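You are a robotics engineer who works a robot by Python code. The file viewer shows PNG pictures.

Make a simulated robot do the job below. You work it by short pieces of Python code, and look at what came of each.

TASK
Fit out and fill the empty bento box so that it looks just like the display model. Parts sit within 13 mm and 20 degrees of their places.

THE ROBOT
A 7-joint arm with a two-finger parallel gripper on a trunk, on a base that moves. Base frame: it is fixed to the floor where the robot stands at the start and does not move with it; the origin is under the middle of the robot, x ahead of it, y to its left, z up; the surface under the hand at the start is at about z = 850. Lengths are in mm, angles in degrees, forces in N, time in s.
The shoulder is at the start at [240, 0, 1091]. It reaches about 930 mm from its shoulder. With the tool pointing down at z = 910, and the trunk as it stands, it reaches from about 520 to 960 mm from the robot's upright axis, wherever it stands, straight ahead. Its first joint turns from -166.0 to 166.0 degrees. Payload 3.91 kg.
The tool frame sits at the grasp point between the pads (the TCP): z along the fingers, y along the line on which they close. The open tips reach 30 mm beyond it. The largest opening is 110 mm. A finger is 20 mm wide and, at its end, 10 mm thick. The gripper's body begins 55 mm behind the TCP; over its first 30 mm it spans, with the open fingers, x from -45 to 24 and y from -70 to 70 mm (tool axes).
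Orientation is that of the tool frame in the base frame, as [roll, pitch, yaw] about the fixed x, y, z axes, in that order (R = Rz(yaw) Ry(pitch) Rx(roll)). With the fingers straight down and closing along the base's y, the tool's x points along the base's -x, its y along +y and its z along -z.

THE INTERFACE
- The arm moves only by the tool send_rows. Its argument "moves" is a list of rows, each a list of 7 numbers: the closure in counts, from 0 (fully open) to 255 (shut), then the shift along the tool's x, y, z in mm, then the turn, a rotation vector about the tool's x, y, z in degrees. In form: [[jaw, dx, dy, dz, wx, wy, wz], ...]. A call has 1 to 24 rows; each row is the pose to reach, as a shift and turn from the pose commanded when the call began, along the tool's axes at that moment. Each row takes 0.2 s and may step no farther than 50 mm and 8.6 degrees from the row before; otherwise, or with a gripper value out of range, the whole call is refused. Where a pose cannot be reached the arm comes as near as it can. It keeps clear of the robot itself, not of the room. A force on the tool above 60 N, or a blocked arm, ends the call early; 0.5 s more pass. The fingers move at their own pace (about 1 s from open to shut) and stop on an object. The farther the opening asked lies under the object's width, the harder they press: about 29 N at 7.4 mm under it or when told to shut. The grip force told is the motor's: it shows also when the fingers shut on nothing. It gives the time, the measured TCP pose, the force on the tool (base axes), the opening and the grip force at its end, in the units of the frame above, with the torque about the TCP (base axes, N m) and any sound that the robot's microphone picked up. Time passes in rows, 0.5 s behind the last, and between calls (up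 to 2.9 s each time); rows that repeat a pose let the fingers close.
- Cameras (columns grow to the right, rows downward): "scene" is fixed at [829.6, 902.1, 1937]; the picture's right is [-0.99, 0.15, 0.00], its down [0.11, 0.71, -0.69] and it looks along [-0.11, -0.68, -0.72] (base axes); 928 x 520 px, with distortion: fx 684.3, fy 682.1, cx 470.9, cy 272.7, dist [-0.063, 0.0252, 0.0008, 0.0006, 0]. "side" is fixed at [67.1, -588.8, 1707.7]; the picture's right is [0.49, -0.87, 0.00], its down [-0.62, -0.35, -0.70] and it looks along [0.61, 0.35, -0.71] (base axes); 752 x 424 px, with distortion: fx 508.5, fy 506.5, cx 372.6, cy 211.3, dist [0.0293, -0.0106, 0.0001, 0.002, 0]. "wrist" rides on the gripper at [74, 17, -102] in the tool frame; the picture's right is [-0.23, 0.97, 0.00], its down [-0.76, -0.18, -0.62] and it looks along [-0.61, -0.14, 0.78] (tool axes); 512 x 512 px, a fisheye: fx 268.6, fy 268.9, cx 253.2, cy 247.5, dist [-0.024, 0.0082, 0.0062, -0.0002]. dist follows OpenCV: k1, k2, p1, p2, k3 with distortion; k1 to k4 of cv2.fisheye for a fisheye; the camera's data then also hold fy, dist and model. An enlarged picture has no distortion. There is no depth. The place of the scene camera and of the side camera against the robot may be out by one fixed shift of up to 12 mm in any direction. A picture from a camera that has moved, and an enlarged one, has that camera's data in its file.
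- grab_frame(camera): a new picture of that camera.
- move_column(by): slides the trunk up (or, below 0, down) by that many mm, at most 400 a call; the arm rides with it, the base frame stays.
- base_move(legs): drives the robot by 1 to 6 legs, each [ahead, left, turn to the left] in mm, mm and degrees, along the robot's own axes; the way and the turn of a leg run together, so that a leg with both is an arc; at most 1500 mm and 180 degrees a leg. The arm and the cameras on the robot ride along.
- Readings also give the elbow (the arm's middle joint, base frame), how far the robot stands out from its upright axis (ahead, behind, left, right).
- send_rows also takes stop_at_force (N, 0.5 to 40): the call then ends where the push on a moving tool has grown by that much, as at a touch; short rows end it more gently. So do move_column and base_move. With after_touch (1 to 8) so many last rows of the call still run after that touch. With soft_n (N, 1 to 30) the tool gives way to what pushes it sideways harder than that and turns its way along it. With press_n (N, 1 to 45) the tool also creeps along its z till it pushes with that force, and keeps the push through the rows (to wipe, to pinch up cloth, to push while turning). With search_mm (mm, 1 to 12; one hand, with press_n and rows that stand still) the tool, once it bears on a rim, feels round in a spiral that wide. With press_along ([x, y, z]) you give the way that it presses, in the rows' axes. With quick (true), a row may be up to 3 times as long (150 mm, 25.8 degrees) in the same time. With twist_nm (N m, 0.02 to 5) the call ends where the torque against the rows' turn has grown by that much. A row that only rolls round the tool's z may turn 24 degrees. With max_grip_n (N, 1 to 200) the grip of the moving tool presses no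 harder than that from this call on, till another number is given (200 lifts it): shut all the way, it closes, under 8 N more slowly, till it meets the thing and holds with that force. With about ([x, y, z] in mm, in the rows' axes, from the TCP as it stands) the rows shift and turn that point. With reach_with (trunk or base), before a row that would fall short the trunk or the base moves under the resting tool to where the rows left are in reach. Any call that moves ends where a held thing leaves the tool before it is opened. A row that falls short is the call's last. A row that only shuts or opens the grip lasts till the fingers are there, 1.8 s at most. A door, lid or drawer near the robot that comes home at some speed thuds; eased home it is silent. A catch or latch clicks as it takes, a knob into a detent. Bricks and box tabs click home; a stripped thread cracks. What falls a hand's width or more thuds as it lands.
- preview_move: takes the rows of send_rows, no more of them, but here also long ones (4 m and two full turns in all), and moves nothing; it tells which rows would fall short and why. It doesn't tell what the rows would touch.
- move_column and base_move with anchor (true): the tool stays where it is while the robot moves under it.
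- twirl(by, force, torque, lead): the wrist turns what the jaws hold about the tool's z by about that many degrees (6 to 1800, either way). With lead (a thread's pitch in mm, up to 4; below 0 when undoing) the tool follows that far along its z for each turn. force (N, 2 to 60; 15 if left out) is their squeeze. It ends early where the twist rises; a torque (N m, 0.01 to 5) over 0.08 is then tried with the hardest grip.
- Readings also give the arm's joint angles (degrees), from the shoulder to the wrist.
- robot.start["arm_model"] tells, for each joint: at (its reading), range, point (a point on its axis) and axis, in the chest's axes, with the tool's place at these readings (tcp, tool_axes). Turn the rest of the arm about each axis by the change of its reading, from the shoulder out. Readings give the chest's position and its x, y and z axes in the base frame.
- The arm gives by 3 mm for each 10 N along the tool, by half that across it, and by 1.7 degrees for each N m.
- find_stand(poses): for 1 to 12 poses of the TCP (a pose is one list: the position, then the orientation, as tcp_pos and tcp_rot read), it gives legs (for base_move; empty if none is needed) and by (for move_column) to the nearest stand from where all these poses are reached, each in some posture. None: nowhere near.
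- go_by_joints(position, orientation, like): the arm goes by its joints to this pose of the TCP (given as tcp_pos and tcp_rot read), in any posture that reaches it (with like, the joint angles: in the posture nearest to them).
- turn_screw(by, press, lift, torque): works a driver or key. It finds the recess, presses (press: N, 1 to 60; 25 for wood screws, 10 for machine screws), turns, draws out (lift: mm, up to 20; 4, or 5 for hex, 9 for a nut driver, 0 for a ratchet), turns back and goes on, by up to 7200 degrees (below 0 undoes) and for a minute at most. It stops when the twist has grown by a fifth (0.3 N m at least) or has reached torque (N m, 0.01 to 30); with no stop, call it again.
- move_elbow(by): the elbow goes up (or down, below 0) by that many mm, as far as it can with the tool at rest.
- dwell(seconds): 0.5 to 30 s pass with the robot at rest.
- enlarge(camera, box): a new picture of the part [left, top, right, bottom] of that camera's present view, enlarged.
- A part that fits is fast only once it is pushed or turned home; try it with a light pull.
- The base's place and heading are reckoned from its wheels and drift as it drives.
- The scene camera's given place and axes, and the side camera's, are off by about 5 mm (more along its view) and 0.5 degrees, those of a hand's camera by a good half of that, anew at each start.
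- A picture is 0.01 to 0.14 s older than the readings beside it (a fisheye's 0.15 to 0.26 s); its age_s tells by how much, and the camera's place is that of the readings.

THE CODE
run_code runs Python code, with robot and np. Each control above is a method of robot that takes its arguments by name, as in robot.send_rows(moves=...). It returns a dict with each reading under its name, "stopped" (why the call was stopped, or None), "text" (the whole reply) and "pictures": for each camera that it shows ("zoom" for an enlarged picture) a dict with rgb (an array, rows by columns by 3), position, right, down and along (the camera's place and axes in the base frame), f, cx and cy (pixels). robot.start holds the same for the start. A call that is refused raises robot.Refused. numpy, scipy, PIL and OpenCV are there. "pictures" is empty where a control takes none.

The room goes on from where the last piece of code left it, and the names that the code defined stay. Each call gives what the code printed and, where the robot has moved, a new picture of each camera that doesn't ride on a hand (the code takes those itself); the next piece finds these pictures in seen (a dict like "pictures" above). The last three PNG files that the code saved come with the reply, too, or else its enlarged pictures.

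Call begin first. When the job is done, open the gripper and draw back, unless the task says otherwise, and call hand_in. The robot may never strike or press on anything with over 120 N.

Request:
begin()

```text
The code runs in /workdir/runs/start0.
clock: 0.0
tcp_pos: [442.5, -364.3, 1145.4]
tcp_rot: [-179.9, 0.0, 180.0]
force: [-0.5, 0.5, 0.2]
torque: [0.01, 0.0, -0.03]
finger_gap: 109.9
grip_force: 0.0
joint angles: [1.8, 112.1, 66.0, 105.9, 61.3, 105.0, 63.7]
elbow: [568.3, -42.2, 1238.2]
trunk travel left (down, up): [-606.0, 77.0]
robot x, y, heading: [-0.6, 1.9, 0.1]
stands out: [641.0, 340.0, 340.0, 434.0]
chest position: [139.9, -0.0, 1090.8]
chest axes: [[1.0, 0.0, 0.0], [0.0, 1.0, 0.0], [0.0, 0.0, 1.0]]
at 0 s; pictures: scene, side
```

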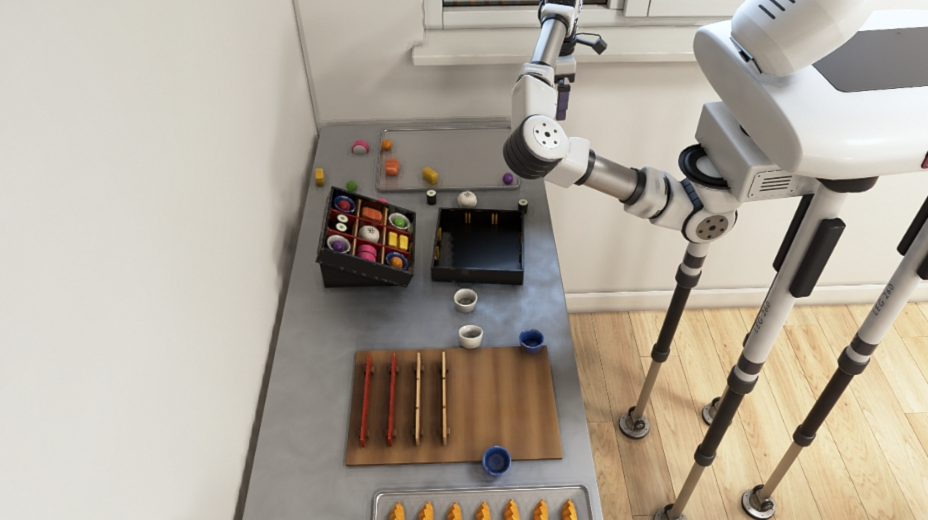

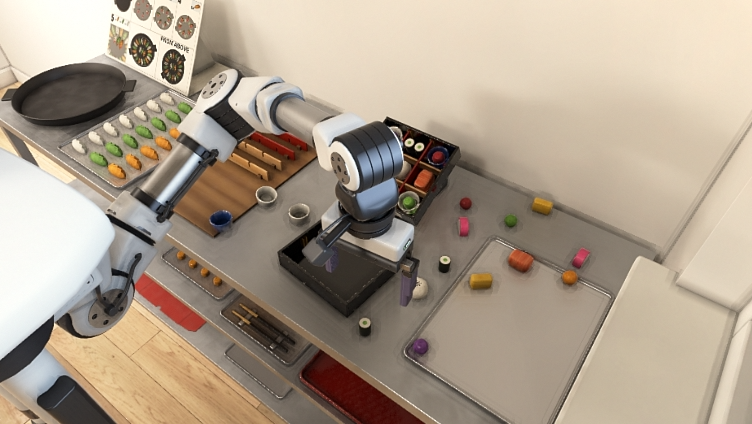

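```python
import numpy as np, cv2, json
from PIL import Image
print({k:(v if k not in ('pictures',) else list(v.keys())) for k,v in robot.start.items()})
def save(rgb,name): Image.fromarray(np.asarray(rgb).astype(np.uint8)).save(name)
r=robot.enlarge(camera='scene',box=[300,170,440,300]); save(r['pictures']['zoom']['rgb'],'a.png'); print(r['text']); print({k:v for k,v in r['pictures']['zoom'].items() if k!='rgb'}, r['pictures']['zoom']['rgb'].shape)
r=robot.enlarge(camera='scene',box=[410,180,550,310]); save(r['pictures']['zoom']['rgb'],'b.png')
r=robot.enlarge(camera='scene',box=[340,330,480,470]); save(r['pictures']['zoom']['rgb'],'c.png')
```

```text
{'stopped': None, 'text': 'clock: 0.0\ntcp_pos: [442.5, -364.3, 1145.4]\ntcp_rot: [-179.9, 0.0, 180.0]\nforce: [-0.5, 0.5, 0.2]\ntorque: [0.01, 0.0, -0.03]\nfinger_gap: 109.9\ngrip_force: 0.0\njoint angles: [1.8, 112.1, 66.0, 105.9, 61.3, 105.0, 63.7]\nelbow: [568.3, -42.2, 1238.2]\ntrunk travel left (down, up): [-606.0, 77.0]\nrobot x, y, heading: [-0.6, 1.9, 0.1]\nstands out: [641.0, 340.0, 340.0, 434.0]\nchest position: [139.9, -0.0, 1090.8]\nchest axes: [[1.0, 0.0, 0.0], [0.0, 1.0, 0.0], [0.0, 0.0, 1.0]]', 'clock': 0.0, 'tcp_pos': [442.5, -364.3, 1145.4], 'tcp_rot': [-179.9, 0.0, 180.0], 'force': [-0.5, 0.5, 0.2], 'torque': [0.01, 0.0, -0.03], 'finger_gap': 109.9, 'grip_force': 0.0, 'joint angles': [1.8, 112.1, 66.0, 105.9, 61.3, 105.0, 63.7], 'elbow': [568.3, -42.2, 1238.2], 'trunk travel left (down, up)': [-606.0, 77.0], 'robot x, y, heading': [-0.6, 1.9, 0.1], 'stands out': [641.0, 340.0, 340.0, 434.0], 'chest position': [139.9, -0.0, 1090.8], 'chest axes': [[1.0, 0.0, 0.0], [0.0, 1.0, 0.0], [0.0, 0.0, 1.0]], 'pictures': ['scene', 'wrist', 'side'], 'arm_model': {'at': [1.81, 112.06, 65.99, 105.93, 61.26, 105.04, 63.69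], 'range': [[-164.0, 164.0], [-66.0, 124.0], [-147.0, 147.0], [2.0, 147.0], [-164.0, 164.0], [-115.0, 115.0], [-172.0, 172.0]], 'point': [[100.0, 0.0, 100.0], [100.0, 0.0, 0.0], [200.0, -3.2, 40.6], [427.1, -42.6, 148.5], [407.3, -152.1, 194.8], [302.4, -363.9, 258.3], [302.4, -363.9, 188.3]], 'axis': [[0.0, 0.0, -1.0], [-0.0316, -0.9995, 0.0], [0.9263, -0.0293, 0.3756], [0.3301, -0.4175, -0.8466], [-0.4288, -0.8653, 0.2595], [0.8961, -0.4439, 0.0004], [0.0003, -0.0002, -1.0]], 'slides': [False, False, False, False, False, False, False], 'tcp': [302.4, -363.9, 53.3], 'tool_axes': [[-1.0, 0.0007, -0.0003], [0.0007, 1.0, -0.0002], [0.0003, -0.0002, -1.0]]}}
3.95 times; it has an f, cx and cy of its own
{'position': array([ 829.6,  902.1, 1937. ]), 'right': array([-0.9882,  0.1532,  0.    ]), 'down': array([ 0.1107,  0.7142, -0.6911]), 'along': array([-0.1059, -0.683 , -0.7227]), 'f': 2705.8, 'cx': 865.0, 'cy': 409.8, 'age_s': 0.099} (518, 928, 3)
at 0 s; pictures: a.png, b.png, c.png
```

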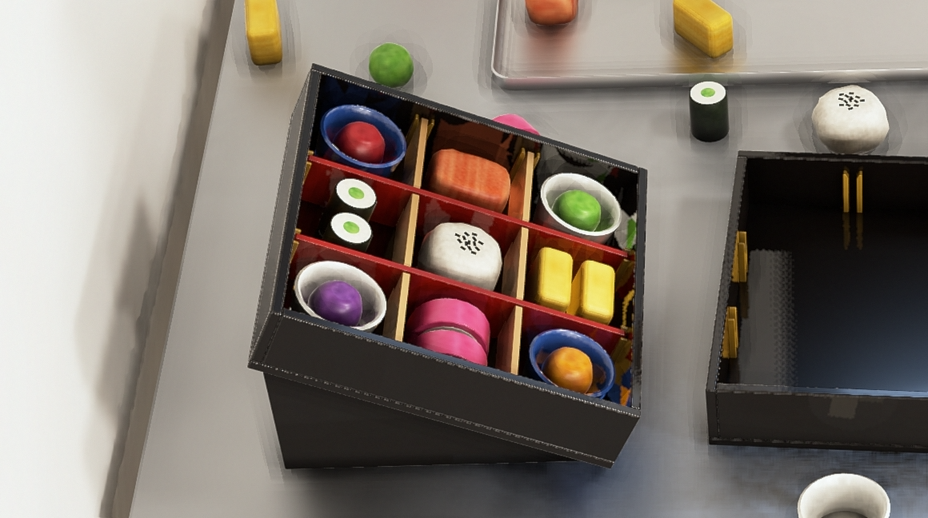

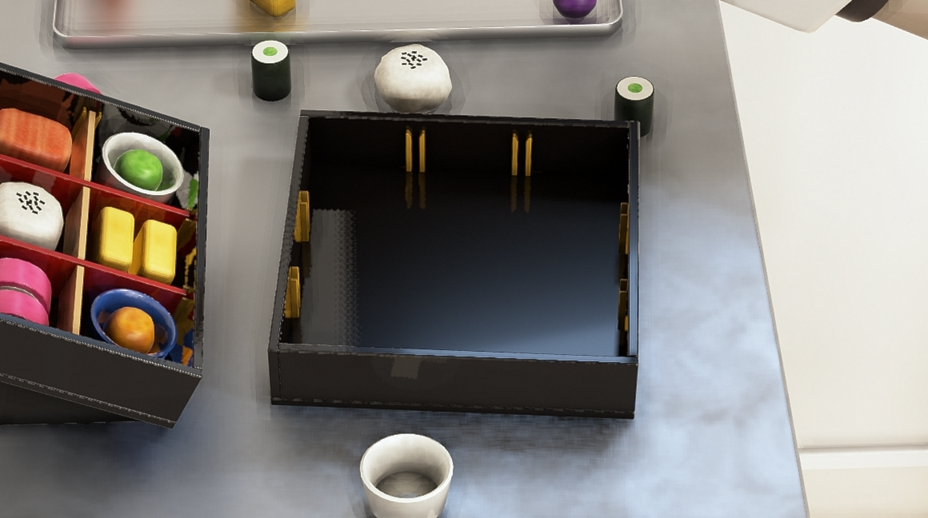

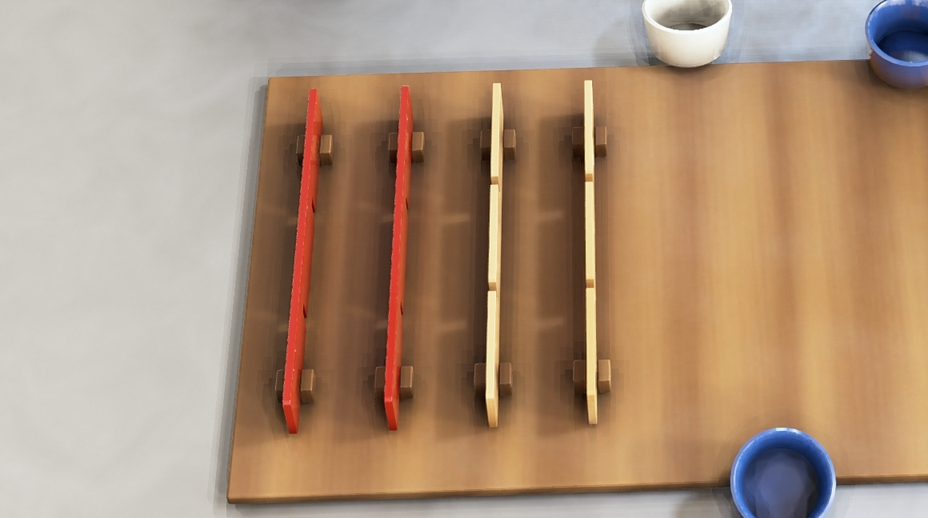

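```python
r=robot.enlarge(camera='scene',box=[310,185,430,275]); save(r['pictures']['zoom']['rgb'],'a.png'); print(r['text'])
r=robot.enlarge(camera='side',box=[370,105,470,225]); save(r['pictures']['zoom']['rgb'],'b.png'); print(r['text'])
r=robot.enlarge(camera='side',box=[340,180,640,370]); save(r['pictures']['zoom']['rgb'],'c.png')
```

```text
5.72 times; it has an f, cx and cy of its own
3.49 times; it has an f, cx and cy of its own
at 0 s; pictures: a.png, b.png, c.png
```

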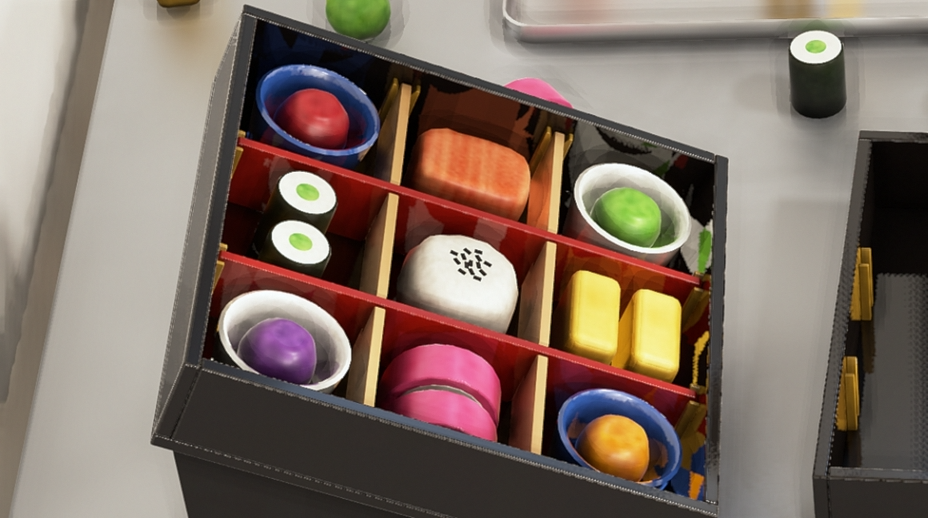

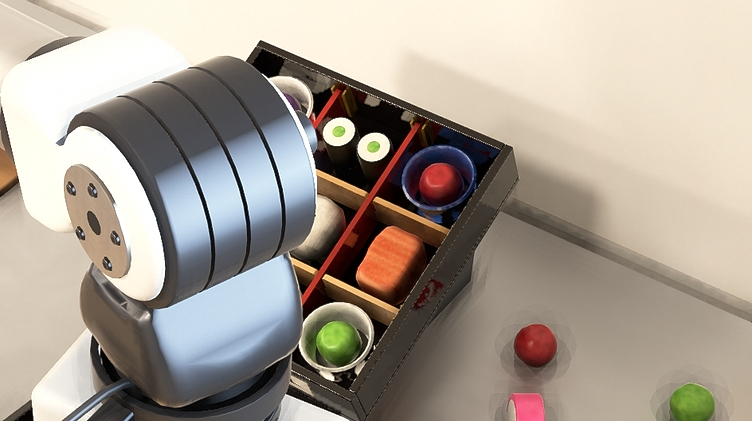

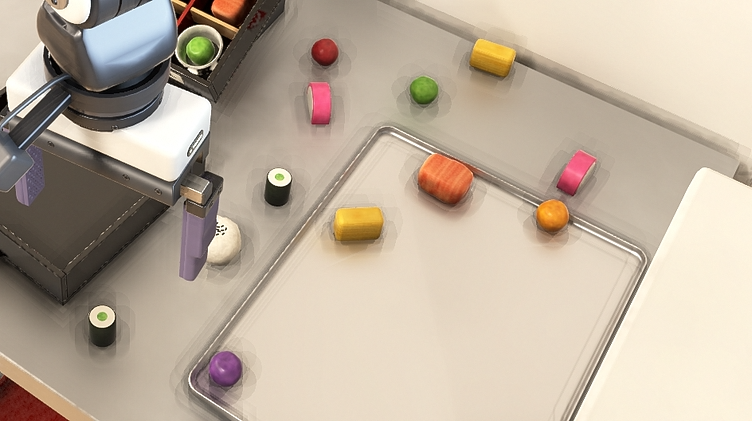

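```python
r=robot.grab_frame(camera='wrist'); p=r['pictures']['wrist']; save(p['rgb'],'a.png'); print({k:v for k,v in p.items() if k!='rgb'})
r=robot.enlarge(camera='scene',box=[305,120,545,230]); save(r['pictures']['zoom']['rgb'],'b.png'); print(r['text'])
r=robot.enlarge(camera='side',box=[0,0,330,240]); save(r['pictures']['zoom']['rgb'],'c.png')
print({k:v for k,v in robot.start['pictures']['scene'].items() if k!='rgb'})
print({k:v for k,v in robot.start['pictures']['side'].items() if k!='rgb'})
```

```text
{'position': array([ 369.6, -347.3, 1245.7]), 'right': array([ 2.290e-01,  9.734e-01, -5.000e-04]), 'down': array([ 0.7613, -0.1787,  0.6233]), 'along': array([ 0.6066, -0.1431, -0.782 ]), 'f': 268.6, 'cx': 253.2, 'cy': 247.5, 'fy': 268.9, 'dist': array([-0.024 ,  0.0082,  0.0062, -0.0002]), 'model': 'fisheye', 'age_s': 0.22}
3.84 times; it has an f, cx and cy of its own
{'position': array([ 829.6,  902.1, 1937. ]), 'right': array([-0.9882,  0.1532,  0.    ]), 'down': array([ 0.1107,  0.7142, -0.6911]), 'along': array([-0.1059, -0.683 , -0.7227]), 'f': 684.3, 'cx': 470.9, 'cy': 272.7, 'fy': 682.1, 'dist': array([-0.063 ,  0.0252,  0.0008,  0.0006,  0.    ]), 'model': 'radial', 'age_s': 0.099}
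{'position': array([  67.1, -588.8, 1707.7]), 'right': array([ 0.4943, -0.8693,  0.    ]), 'down': array([-0.6176, -0.3512, -0.7037]), 'along': array([ 0.6117,  0.3478, -0.7105]), 'f': 508.5, 'cx': 372.6, 'cy': 211.3, 'fy': 506.5, 'dist': array([ 0.0293, -0.0106,  0.0001,  0.002 ,  0.    ]), 'model': 'radial', 'age_s': 0.081}
at 0 s; pictures: a.png, b.png, c.png
```

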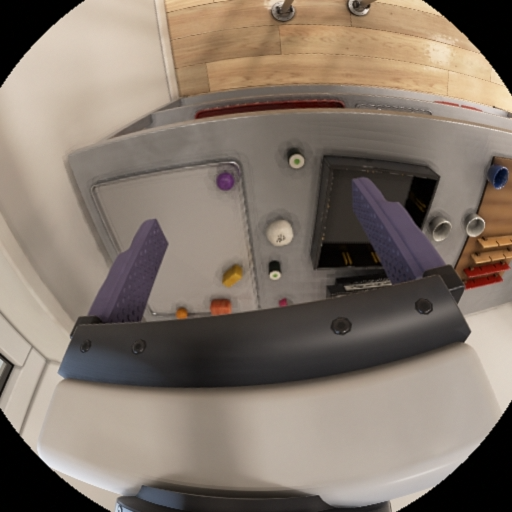

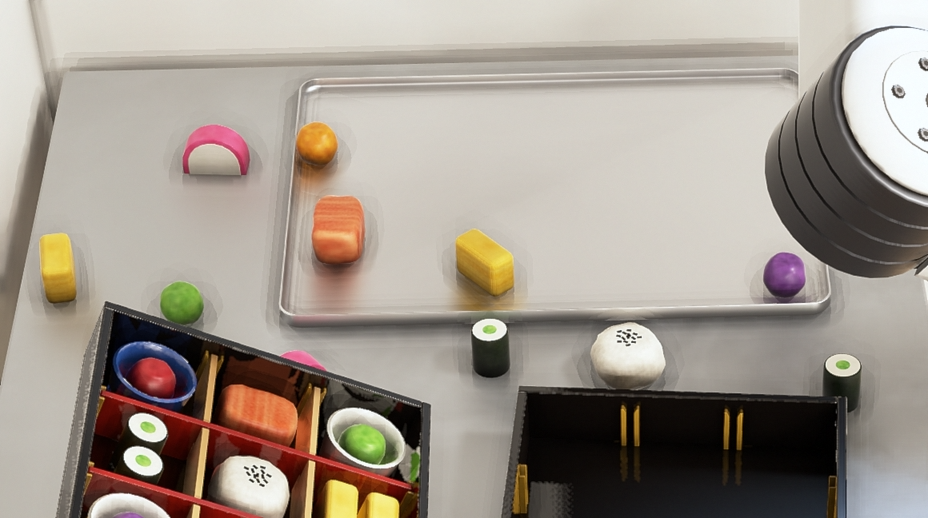

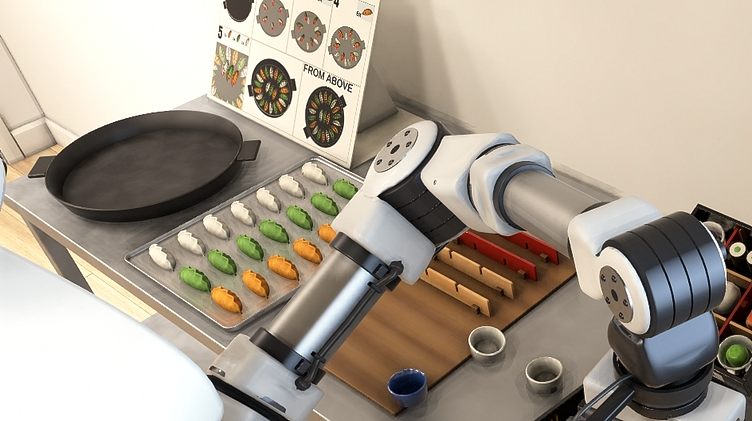

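```python
from scipy.spatial.transform import Rotation as Rot
def ray(p,u,v):
    f=p['f']; fy=p.get('fy',f); m=p.get('model',None)
    if m=='fisheye':
        K=np.array([[f,0,p['cx']],[0,fy,p['cy']],[0,0,1.]])
        x=(u-p['cx'])/f; y=(v-p['cy'])/fy; td=np.hypot(x,y); k=p['dist']; th=td
        for _ in range(20):
            th=td/(1+k[0]*th**2+k[1]*th**4+k[2]*th**6+k[3]*th**8)
        s=np.sin(th)/td if td>1e-9 else 1
        d=np.array([x*s,y*s,np.cos(th)])
    elif m=='radial':
        K=np.array([[f,0,p['cx']],[0,fy,p['cy']],[0,0,1.]])
        xy=cv2.undistortPoints(np.array([[[u,v]]],float),K,np.array(p['dist']))[0,0]
        d=np.array([xy[0],xy[1],1.])
    else:
        d=np.array([(u-p['cx'])/f,(v-p['cy'])/fy,1.])
    w=d[0]*np.array(p['right'])+d[1]*np.array(p['down'])+d[2]*np.array(p['along'])
    return np.array(p['position'],float), w/np.linalg.norm(w)
def onz(p,u,v,z):
    o,d=ray(p,u,v); return o+d*(z-o[2])/d[2]
def proj(p,P):
    P=np.atleast_2d(np.array(P,float))-np.array(p['position'])
    c=np.stack([P@np.array(p['right']),P@np.array(p['down']),P@np.array(p['along'])],1)
    f=p['f']; fy=p.get('fy',f); m=p.get('model',None)
    if m=='fisheye':
        r=np.hypot(c[:,0],c[:,1]); th=np.arctan2(r,c[:,2]); k=p['dist']
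        td=th*(1+k[0]*th**2+k[1]*th**4+k[2]*th**6+k[3]*th**8)
        x=c[:,0]/np.maximum(r,1e-9)*td; y=c[:,1]/np.maximum(r,1e-9)*td
    else:
        x=c[:,0]/c[:,2]; y=c[:,1]/c[:,2]
        if m=='radial':
            k1,k2,p1,p2,k3=p['dist']; r2=x*x+y*y; g=1+k1*r2+k2*r2**2+k3*r2**3
            x,y=x*g+2*p1*x*y+p2*(r2+2*x*x), y*g+p1*(r2+2*y*y)+2*p2*x*y
    return np.stack([x*f+p['cx'],y*fy+p['cy']],1)
def tri(obs):
    A=np.zeros((3,3)); b=np.zeros(3); rs=[]
    for p,u,v in obs:
        o,d=ray(p,u,v); M=np.eye(3)-np.outer(d,d); A+=M; b+=M@o; rs.append((o,M))
    X=np.linalg.solve(A,b)
    return X,[round(float(np.linalg.norm(M@(X-o))),1) for o,M in rs]
np.set_printoptions(precision=1,suppress=True,linewidth=150)
S0=robot.start['pictures']['scene']; D0=robot.start['pictures']['side']; W0=p
for n,a,b in [('purple',(508,178),(421,346)),('orange',(386,145),(569,277)),('green',(351,186),(510,220)),('salmon',(392,167),(520,260)),('egg1',(430,175),(481,281)),('egg2',(320,177),(542,206)),('maki1 top',(431,193),(444,260)),('maki2 top',(523,202),(364,322)),('kama',(360,147),(581,258)),('cupw1',(465,296),(299,209)),('cupw2',(470,332),(266,193)),('cupb1',(531,336),(220,216))]:
    print(n,tri([(S0,*a),(D0,*b)]))
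for n,a in [('box',(440,208)),('box',(524,211)),('box',(523,270)),('box',(432,266))]:
    print(n,onz(S0,*a,900))
for n,a in [('r1',(368,353)),('r1',(362,440)),('r2',(393,352)),('r2',(389,440)),('w1',(418,351)),('w1',(416,438)),('w2',(443,351)),('w2',(444,438)),('cupb2',(497,459))]:
    print(n,onz(S0,*a,890))
```

```text
purple (array([ 531. , -425.9,  863.2]), [1.8, 1.8])
orange (array([ 825.3, -619.9,  861.3]), [3.5, 3.5])
green (array([ 923.3, -461.2,  860.5]), [3.6, 3.6])
salmon (array([ 816.8, -518.6,  863.6]), [3.9, 3.9])
egg1 (array([ 723.9, -467.7,  864.7]), [2.9, 2.9])
egg2 (array([1001. , -510.7,  861.7]), [5.1, 5.1])
maki1 top (array([ 729.8, -382.5,  875.5]), [1.9, 1.9])
maki2 top (array([ 516.6, -313.3,  876.5]), [1.2, 1.2])
kama (array([ 894.4, -629.2,  855.9]), [3.1, 3.1])
cupw1 (array([699. , -33. , 881.4]), [2.3, 2.3])
cupw2 (array([703.3,  64.8, 883.3]), [1.9, 1.9])
cupb1 (array([587.6, 100.3, 891.5]), [0.6, 0.6])
box [ 716.4 -293.8  900. ]
box [ 526.9 -253.8  900. ]
box [568.  -68.9 900. ]
box [ 756. -110.  900.]
r1 [902.7  92.5 890. ]
r1 [922.8 279.  890. ]
r2 [855.3  97.4 890. ]
r2 [876.7 285.9 890. ]
w1 [807.8 102.2 890. ]
w1 [830.4 289.  890. ]
w2 [760.6 109.5 890. ]
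w2 [782.6 296.3 890. ]
cupb2 [699.5 349.7 890. ]
at 0 s; pictures: none, as the robot has not moved
```

```python
ST={'r':robot.start,'jaw':0}
def RM(rpy): return Rot.from_euler('xyz',rpy,degrees=True).as_matrix()
def RPY(R): return Rot.from_matrix(R).as_euler('xyz',degrees=True)
def Rdown(yaw): # yaw=0: tool x = -X, y=+Y ; positive = ccw seen from above
    return Rot.from_euler('z',yaw,degrees=True).as_matrix()@np.diag([-1.,1.,-1.])
def upd(r):
    if 'tcp_pos' in r: ST['r']=r
    return r
def pose():
    r=ST['r']; return np.array(r['tcp_pos'],float), RM(r['tcp_rot'])
def yaw_now():
    R=pose()[1]; return np.degrees(np.arctan2(-R[0,1],R[1,1]))
def brief(r=None,tag=''):
    r=r or ST['r']
    extra=[l for l in r['text'].split('\n') if not any(l.startswith(k) for k in ('clock','tcp_','force:','torque:','finger_gap','grip_force','joint angles','elbow','trunk travel','robot x','stands out','chest '))]
    R=RM(r['tcp_rot'])
    print(tag,'pos',r['tcp_pos'],'yaw %.1f tilt %.1f'%(np.degrees(np.arctan2(-R[0,1],R[1,1])),np.degrees(np.arccos(np.clip(-R[2,2],-1,1)))),'F',r['force'],'gap',r['finger_gap'],'gf',r['grip_force'],'stopped',r['stopped'],extra if extra else '')
def mkrows(pos,R,jaw,step=40,astep=7,ease=True):
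    p0,R0=pose()
    d=R0.T@(np.array(pos,float)-p0); w=np.degrees(Rot.from_matrix(R0.T@R).as_rotvec())
    n=max(1,int(np.ceil(max(np.linalg.norm(d)/step,np.linalg.norm(w)/astep))))
    s=np.arange(1,n+1)/n
    if ease and n>=3:
        wts=np.array([0.45]+[1.]*(n-1)+[0.4]); s=np.cumsum(wts)/wts.sum()
        if wts.sum()<n:
            wts=np.array([0.45]+[1.]*(n)+[0.4]); s=np.cumsum(wts)/wts.sum()
    return [[jaw]+list(map(float,d*t))+list(map(float,w*t)) for t in s]
def goto(pos,R=None,jaw=None,step=40,astep=7,quiet=False,**kw):
    if R is None: R=ST.get('R',pose()[1])
    elif np.isscalar(R): R=Rdown(R)
    ST['R']=R
    if jaw is None: jaw=ST['jaw']
    ST['jaw']=jaw
    for _ in range(8):
        rows=mkrows(pos,R,jaw,step,astep)
        r=upd(robot.send_rows(moves=rows[:24],**kw))
        if r['stopped'] or len(rows)<=24: break
    if not quiet or r['stopped']: brief(r)
    return r
def prev(pos,R):
    if np.isscalar(R): R=Rdown(R)
    rows=mkrows(pos,R,ST['jaw'],step=60,astep=15,ease=False)
    return robot.preview_move(moves=rows[:24])['text']
def wrist(name=None):
    p=robot.grab_frame(camera='wrist')['pictures']['wrist']
    if name: save(p['rgb'],name)
    return p
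def zoom(cam,box,name=None):
    p=robot.enlarge(camera=cam,box=[int(round(b)) for b in box])['pictures']['zoom']
    if name: save(p['rgb'],name)
    return p
print(prev([640,-200,1120],-12))
print(prev([800,-220,1100],-12))
r=goto([640,-200,1120],-12)
print(r['text'])
W1=wrist('a.png')
Z1=zoom('wrist',[130,40,380,290],'b.png'); print({k:v for k,v in Z1.items() if k!='rgb'},Z1['rgb'].shape)
```

```text
every row is in reach
every row is in reach
 pos [640.6, -200.5, 1119.3] yaw -11.9 tilt 0.2 F [0.7, 0.2, 0.2] gap 109.9 gf 0.1 stopped None ["joints allow a turn about the tool's z of: [60.0, -290.0]"]
clock: 2.2
tcp_pos: [640.6, -200.5, 1119.3]
tcp_rot: [180.0, -0.2, 168.1]
force: [0.7, 0.2, 0.2]
torque: [0.0, 0.0, -0.02]
finger_gap: 109.9
grip_force: 0.1
joint angles: [-28.3, 107.4, 68.5, 102.7, 67.4, 106.1, 111.0]
elbow: [554.4, 133.6, 1214.5]
joints allow a turn about the tool's z of: [60.0, -290.0]
trunk travel left (down, up): [-606.0, 77.0]
robot x, y, heading: [-0.6, 1.9, 0.1]
stands out: [687.0, 340.0, 340.0, 340.0]
chest position: [137.4, 0.9, 1091.1]
chest axes: [[1.0, 0.0, 0.0001], [0.0, 1.0, -0.0001], [-0.0001, 0.0001, 1.0]]
{'position': array([ 572.8, -169.3, 1221.4]), 'right': array([0.4, 0.9, 0. ]), 'down': array([ 0.7, -0.3,  0.6]), 'along': array([ 0.6, -0.3, -0.8]), 'f': 384.5, 'cx': 251.3, 'cy': 435.4, 'age_s': 0.195} (512, 512, 3)
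at 2 s; pictures: scene, side, a.png, b.png
```

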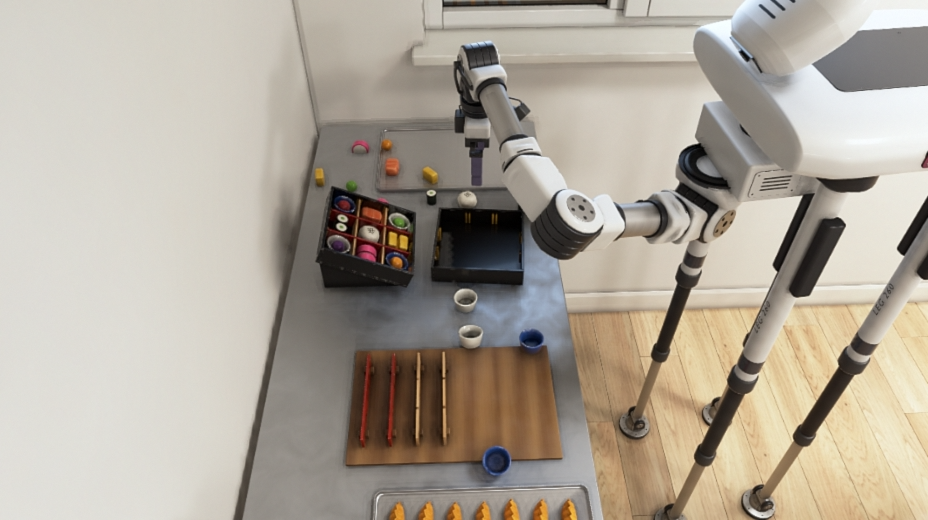

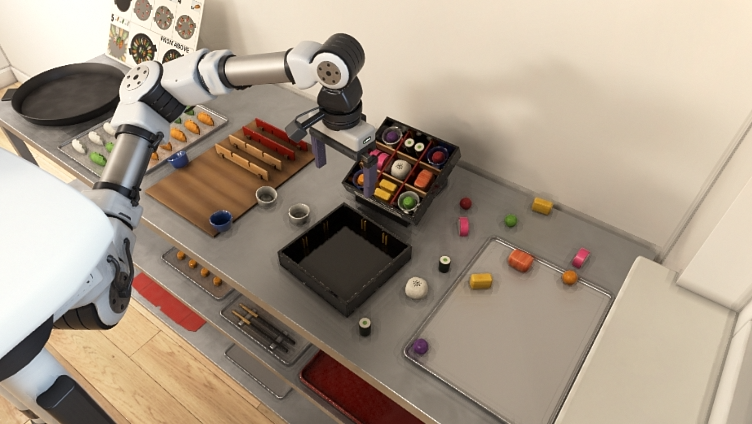

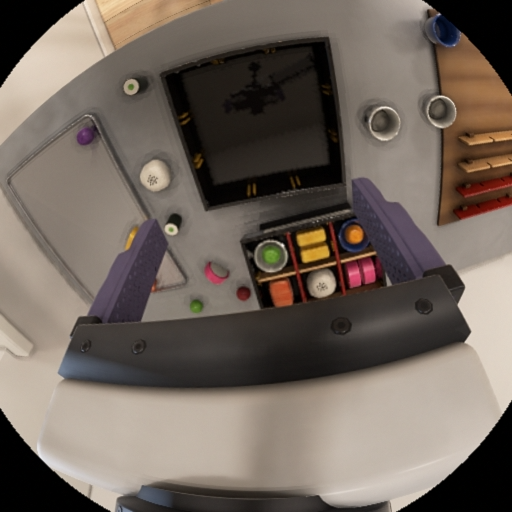

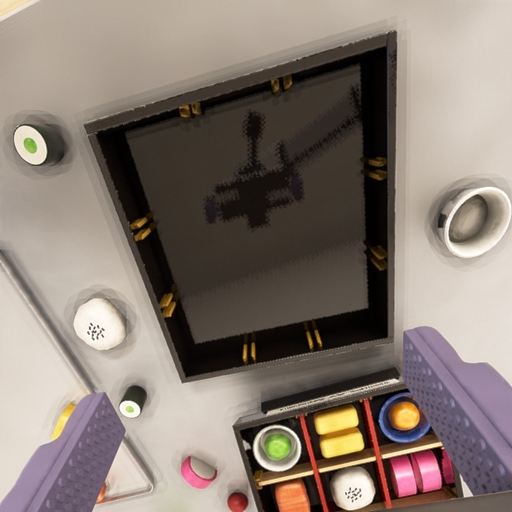

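```python
def zoom_at(cam,P,half,name=None,base=None):
    base=base or (wrist() if cam=='wrist' else (S0 if cam=='scene' else D0))
    u,v=proj(base,P)[0]; H,W=base['rgb'].shape[:2]
    hw=half*W/H
    u=np.clip(u,hw,W-hw); v=np.clip(v,half,H-half)
    return zoom(cam,[u-hw,v-half,u+hw,v+half],name)
def ortho(pics,O,ex,ey,hx,hy,res,name=None,grid=None):
    # image columns along ex, rows along ey
    O=np.array(O,float); ex=np.array(ex,float); ey=np.array(ey,float)
    xs=np.arange(-hx,hx+1e-6,res); ys=np.arange(-hy,hy+1e-6,res)
    X,Y=np.meshgrid(xs,ys); P=O+X[...,None]*ex+Y[...,None]*ey
    out=np.zeros(X.shape+(3,),np.uint8)
    if isinstance(pics,dict): pics=[pics]
    for p in pics:
        uv=proj(p,P.reshape(-1,3)).reshape(X.shape+(2,)).astype(np.float32)
        H,W=p['rgb'].shape[:2]
        m=(uv[...,0]>=0)&(uv[...,0]<=W-1)&(uv[...,1]>=0)&(uv[...,1]<=H-1)
        im=cv2.remap(np.ascontiguousarray(p['rgb']).astype(np.uint8),uv[...,0],uv[...,1],cv2.INTER_CUBIC)
        out[m]=im[m]
    if grid:
        ov=out.copy()
        for g in np.arange(-(hx//grid)*grid,hx+1e-6,grid):
            c=int(round((g+hx)/res)); cv2.line(ov,(c,0),(c,out.shape[0]),(0,255,255),1)
        for g in np.arange(-(hy//grid)*grid,hy+1e-6,grid):
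            c=int(round((g+hy)/res)); cv2.line(ov,(0,c),(out.shape[1],c),(0,255,255),1)
        out=cv2.addWeighted(out,0.7,ov,0.3,0)
        for g in np.arange(-(hx//grid)*grid,hx+1e-6,grid):
            c=int(round((g+hx)/res)); cv2.putText(out,'%d'%g,(c+2,11),cv2.FONT_HERSHEY_SIMPLEX,0.35,(0,255,255),1)
        for g in np.arange(-(hy//grid)*grid,hy+1e-6,grid):
            c=int(round((g+hy)/res)); cv2.putText(out,'%d'%g,(1,c-2),cv2.FONT_HERSHEY_SIMPLEX,0.35,(0,255,255),1)
    if name: save(out,name)
    return out
def tiles(base,Ps,half):
    return [zoom_at('wrist',P,half,base=base) for P in Ps]
def ax(yaw):
    a=np.radians(yaw); return np.array([np.cos(a),np.sin(a),0]),np.array([-np.sin(a),np.cos(a),0])
ex,ey=ax(-12); C=np.array([642,-182,900.])
T1=tiles(W1,[C+ex*a*50+ey*b*50 for a in(-1,1) for b in (-1,1)],55)
SB=zoom_at('scene',C,50); DB=zoom_at('side',C,65,'c.png')
ortho([W1]+T1,C,-ey,-ex,115,115,0.25,'a.png',grid=20)
r=goto([850,-225,1100],-12)
W2=wrist('b.png')
```

```text
pos [849.4, -225.2, 1099.3] yaw -12.1 tilt 0.2 F [0.2, -0.2, -0.7] gap 109.9 gf 0.0 stopped None ["joints allow a turn about the tool's z of: [20.0, -320.0]"]
at 4 s; pictures: scene, side, c.png, a.png, b.png
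```

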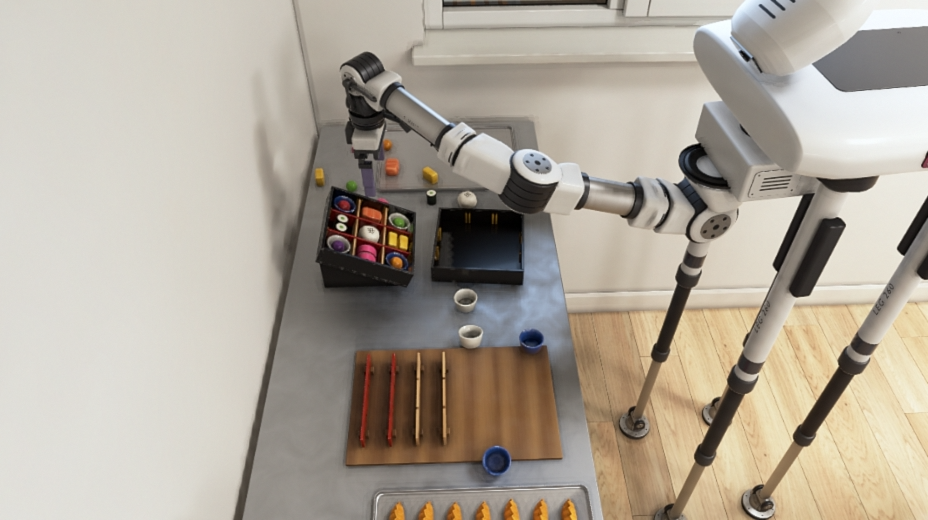

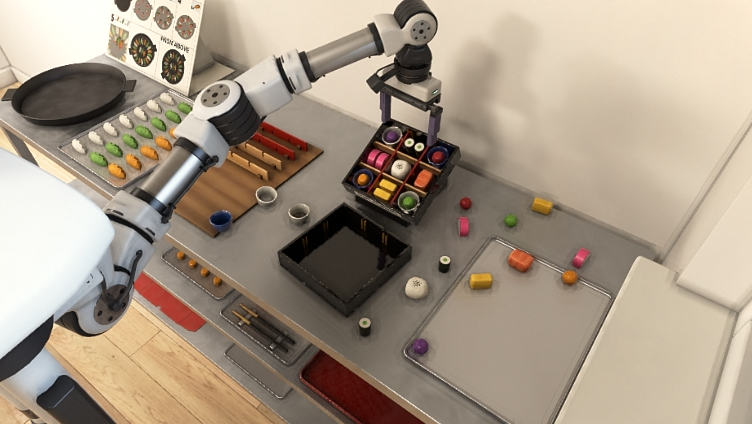

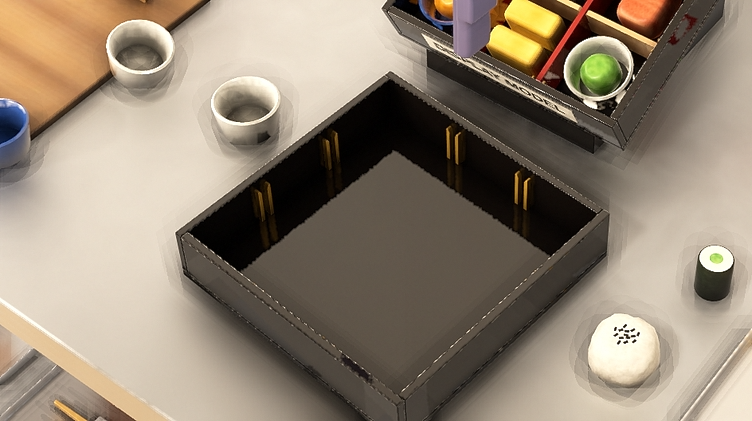

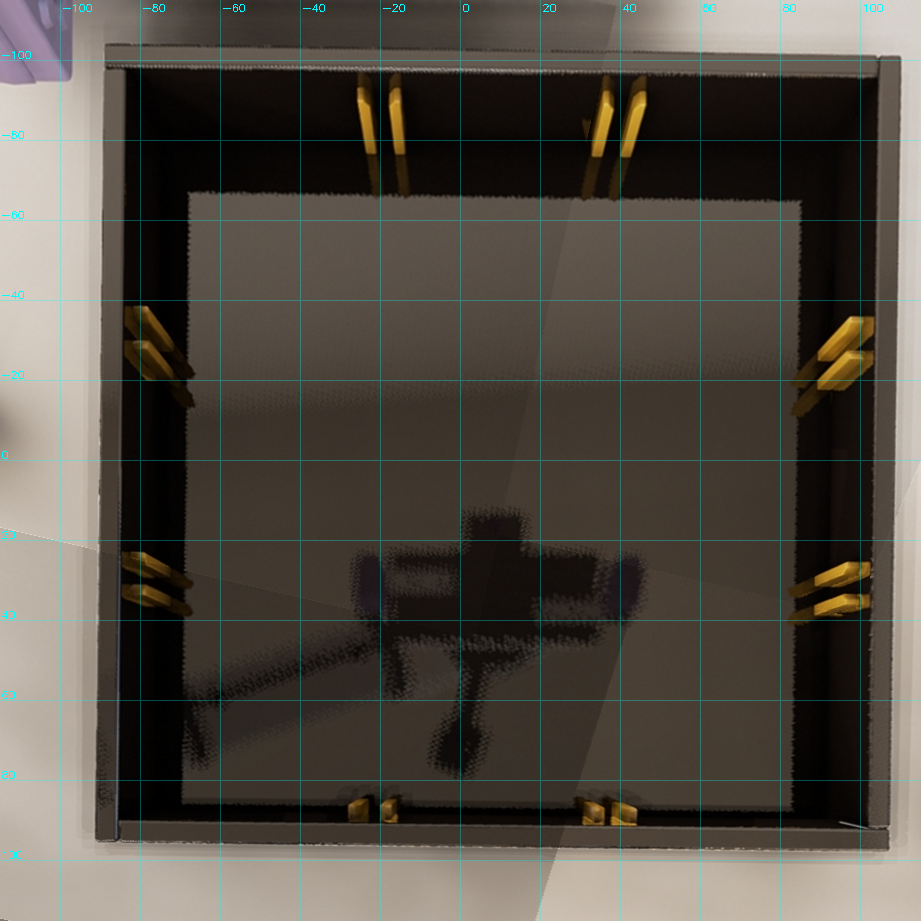

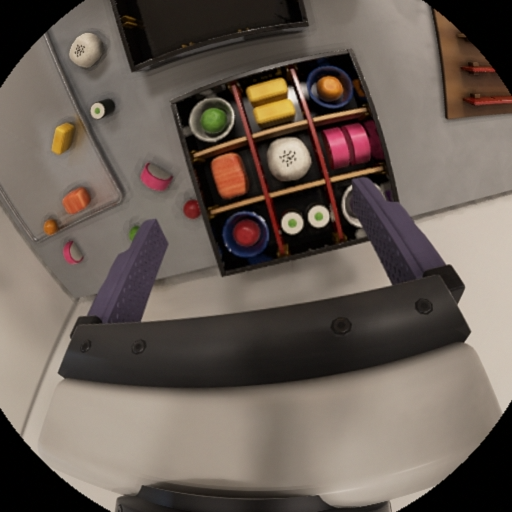

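```python
M2=[zoom('wrist',[u-65,v-65,u+65,v+65]) for u,v in [(228,130),(330,105),(250,220),(345,200),(288,160)]]
M2all=zoom('wrist',[160,35,410,285],'a.png')
r=goto([850,-170,1100],-12)
W3=wrist()
M3all=zoom('wrist',[105,45,355,295],'b.png')
M3=[zoom('wrist',[u-65,v-65,u+65,v+65]) for u,v in [(170,140),(265,110),(195,230),(290,210),(230,170)]]
save(W3['rgb'],'c.png')
```

```text
pos [848.4, -169.5, 1102.0] yaw -12.1 tilt 0.3 F [-0.5, 0.2, -0.2] gap 109.9 gf 0.2 stopped None ["joints allow a turn about the tool's z of: [20.0, -320.0]"]
at 5 s; pictures: scene, side, a.png, b.png, c.png
```

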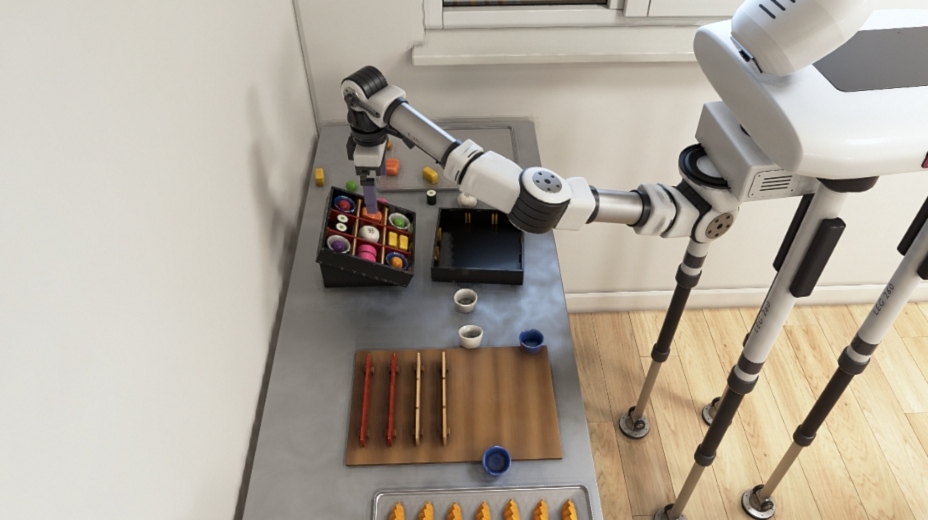

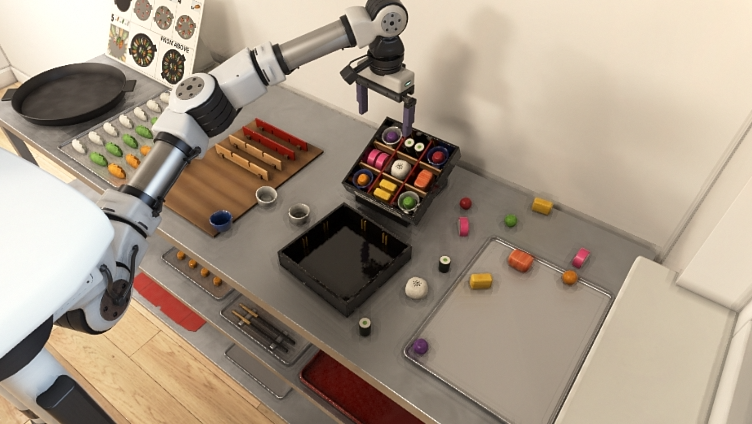

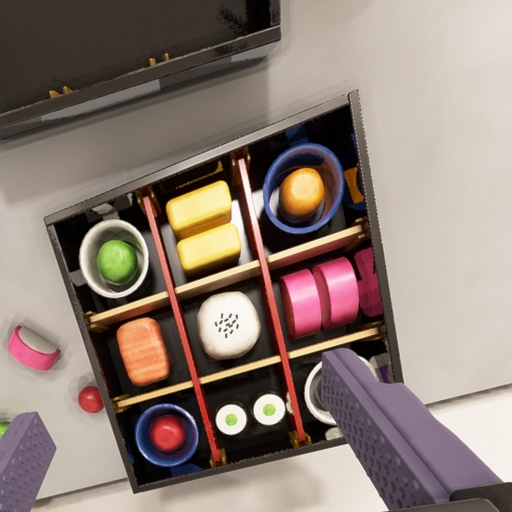

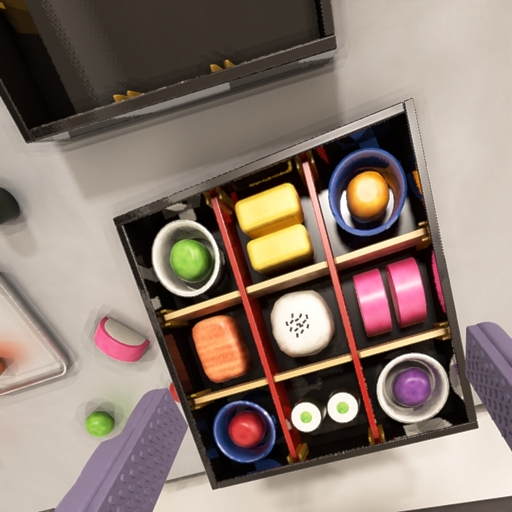

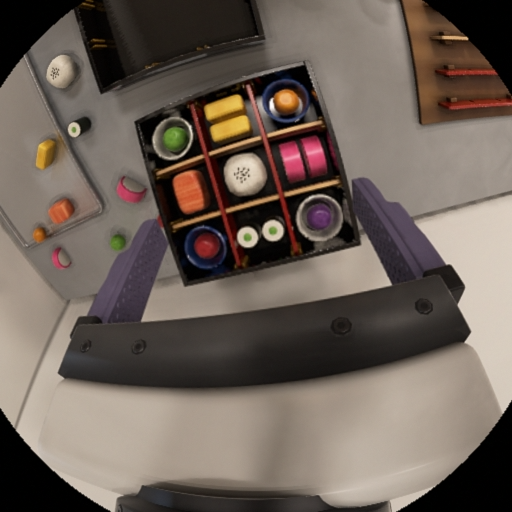

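```python
from scipy.optimize import least_squares
obsM=[(M3all,(114,219),(-1,-1)),(M3all,(412,98),(-1,1)),(M3all,(478,427),(1,1)),(M3all,(212,489),(1,-1)),(M2all,(44,218),(-1,-1)),(M2all,(358,89),(-1,1)),(M2all,(134,493),(1,-1))]
def res(x,h=None):
    R=Rot.from_euler('xyz',x[3:6],degrees=True).as_matrix(); h=h or x[6]
    return np.concatenate([proj(p,x[:3]+R@np.array([s[0]*h,s[1]*h,0]))[0]-uv for p,uv,s in obsM])
s=least_squares(res,[860,-220,950,0,-22,-10,99]); print(s.x,s.fun)
s=least_squares(lambda x:res(x,99),[860,-220,950,0,-22,-10]); print(s.x,s.fun)
MO=s.x[:3]; MR=Rot.from_euler('xyz',s.x[3:6],degrees=True).as_matrix()
print('cam in model frame',MR.T@(M2all['position']-MO),MR.T@(M3all['position']-MO))
ortho([M3all]+M3,MO-MR[:,2]*15,-MR[:,1],-MR[:,0],110,110,0.22,'a.png',grid=20)
ortho([M2all]+M2,MO-MR[:,2]*15,-MR[:,1],-MR[:,0],110,110,0.22,'b.png',grid=20)
for n,a,b in [('maki R',(231,419),(306,416)),('maki L',(269,409),(343,407)),('rice',(226,324),(296,324)),('green',(117,262),(190,259)),('orange',(302,191),(367,194)),('red',(168,433),(246,428))]:
    X,e=tri([(M2all,*a),(M3all,*b)]); print(n,MR.T@(X-MO),e)
DM=zoom('side',[335,110,470,230],'c.png')
```

```text
[ 882.  -199.7  930.1    0.1  -25.6   -7.4  110.5] [ 1.   0.7 -0.2  1.5  0.3  0.2  1.1  0.3 -0.9 -1.4 -0.3 -1.2 -0.7 -0.1]
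[ 870.5 -195.1  958.1   -0.7  -27.1   -7. ] [-0.6  2.4 -5.7  4.5 -1.6 -0.9 -2.3  2.   4.  -3.9  3.3 -3.4  3.2 -0.5]
cam in model frame [ 31.3 -13.5 257.5] [ 26.4  41.6 264.2]
maki R [ 68.5 -18.5 -40.7] [0.4, 0.4]
maki L [ 69.2  12.3 -42.4] [0.2, 0.2]
rice [ -2.2  -4.2 -33.3] [0.4, 0.4]
green [-74.6 -73.2 -47.7] [1.3, 1.3]
orange [-74.3  69.6 -44.9] [0.5, 0.5]
red [ 66.2 -72.3 -45.6] [0.9, 0.9]
at 5 s; pictures: a.png, b.png, c.png
```

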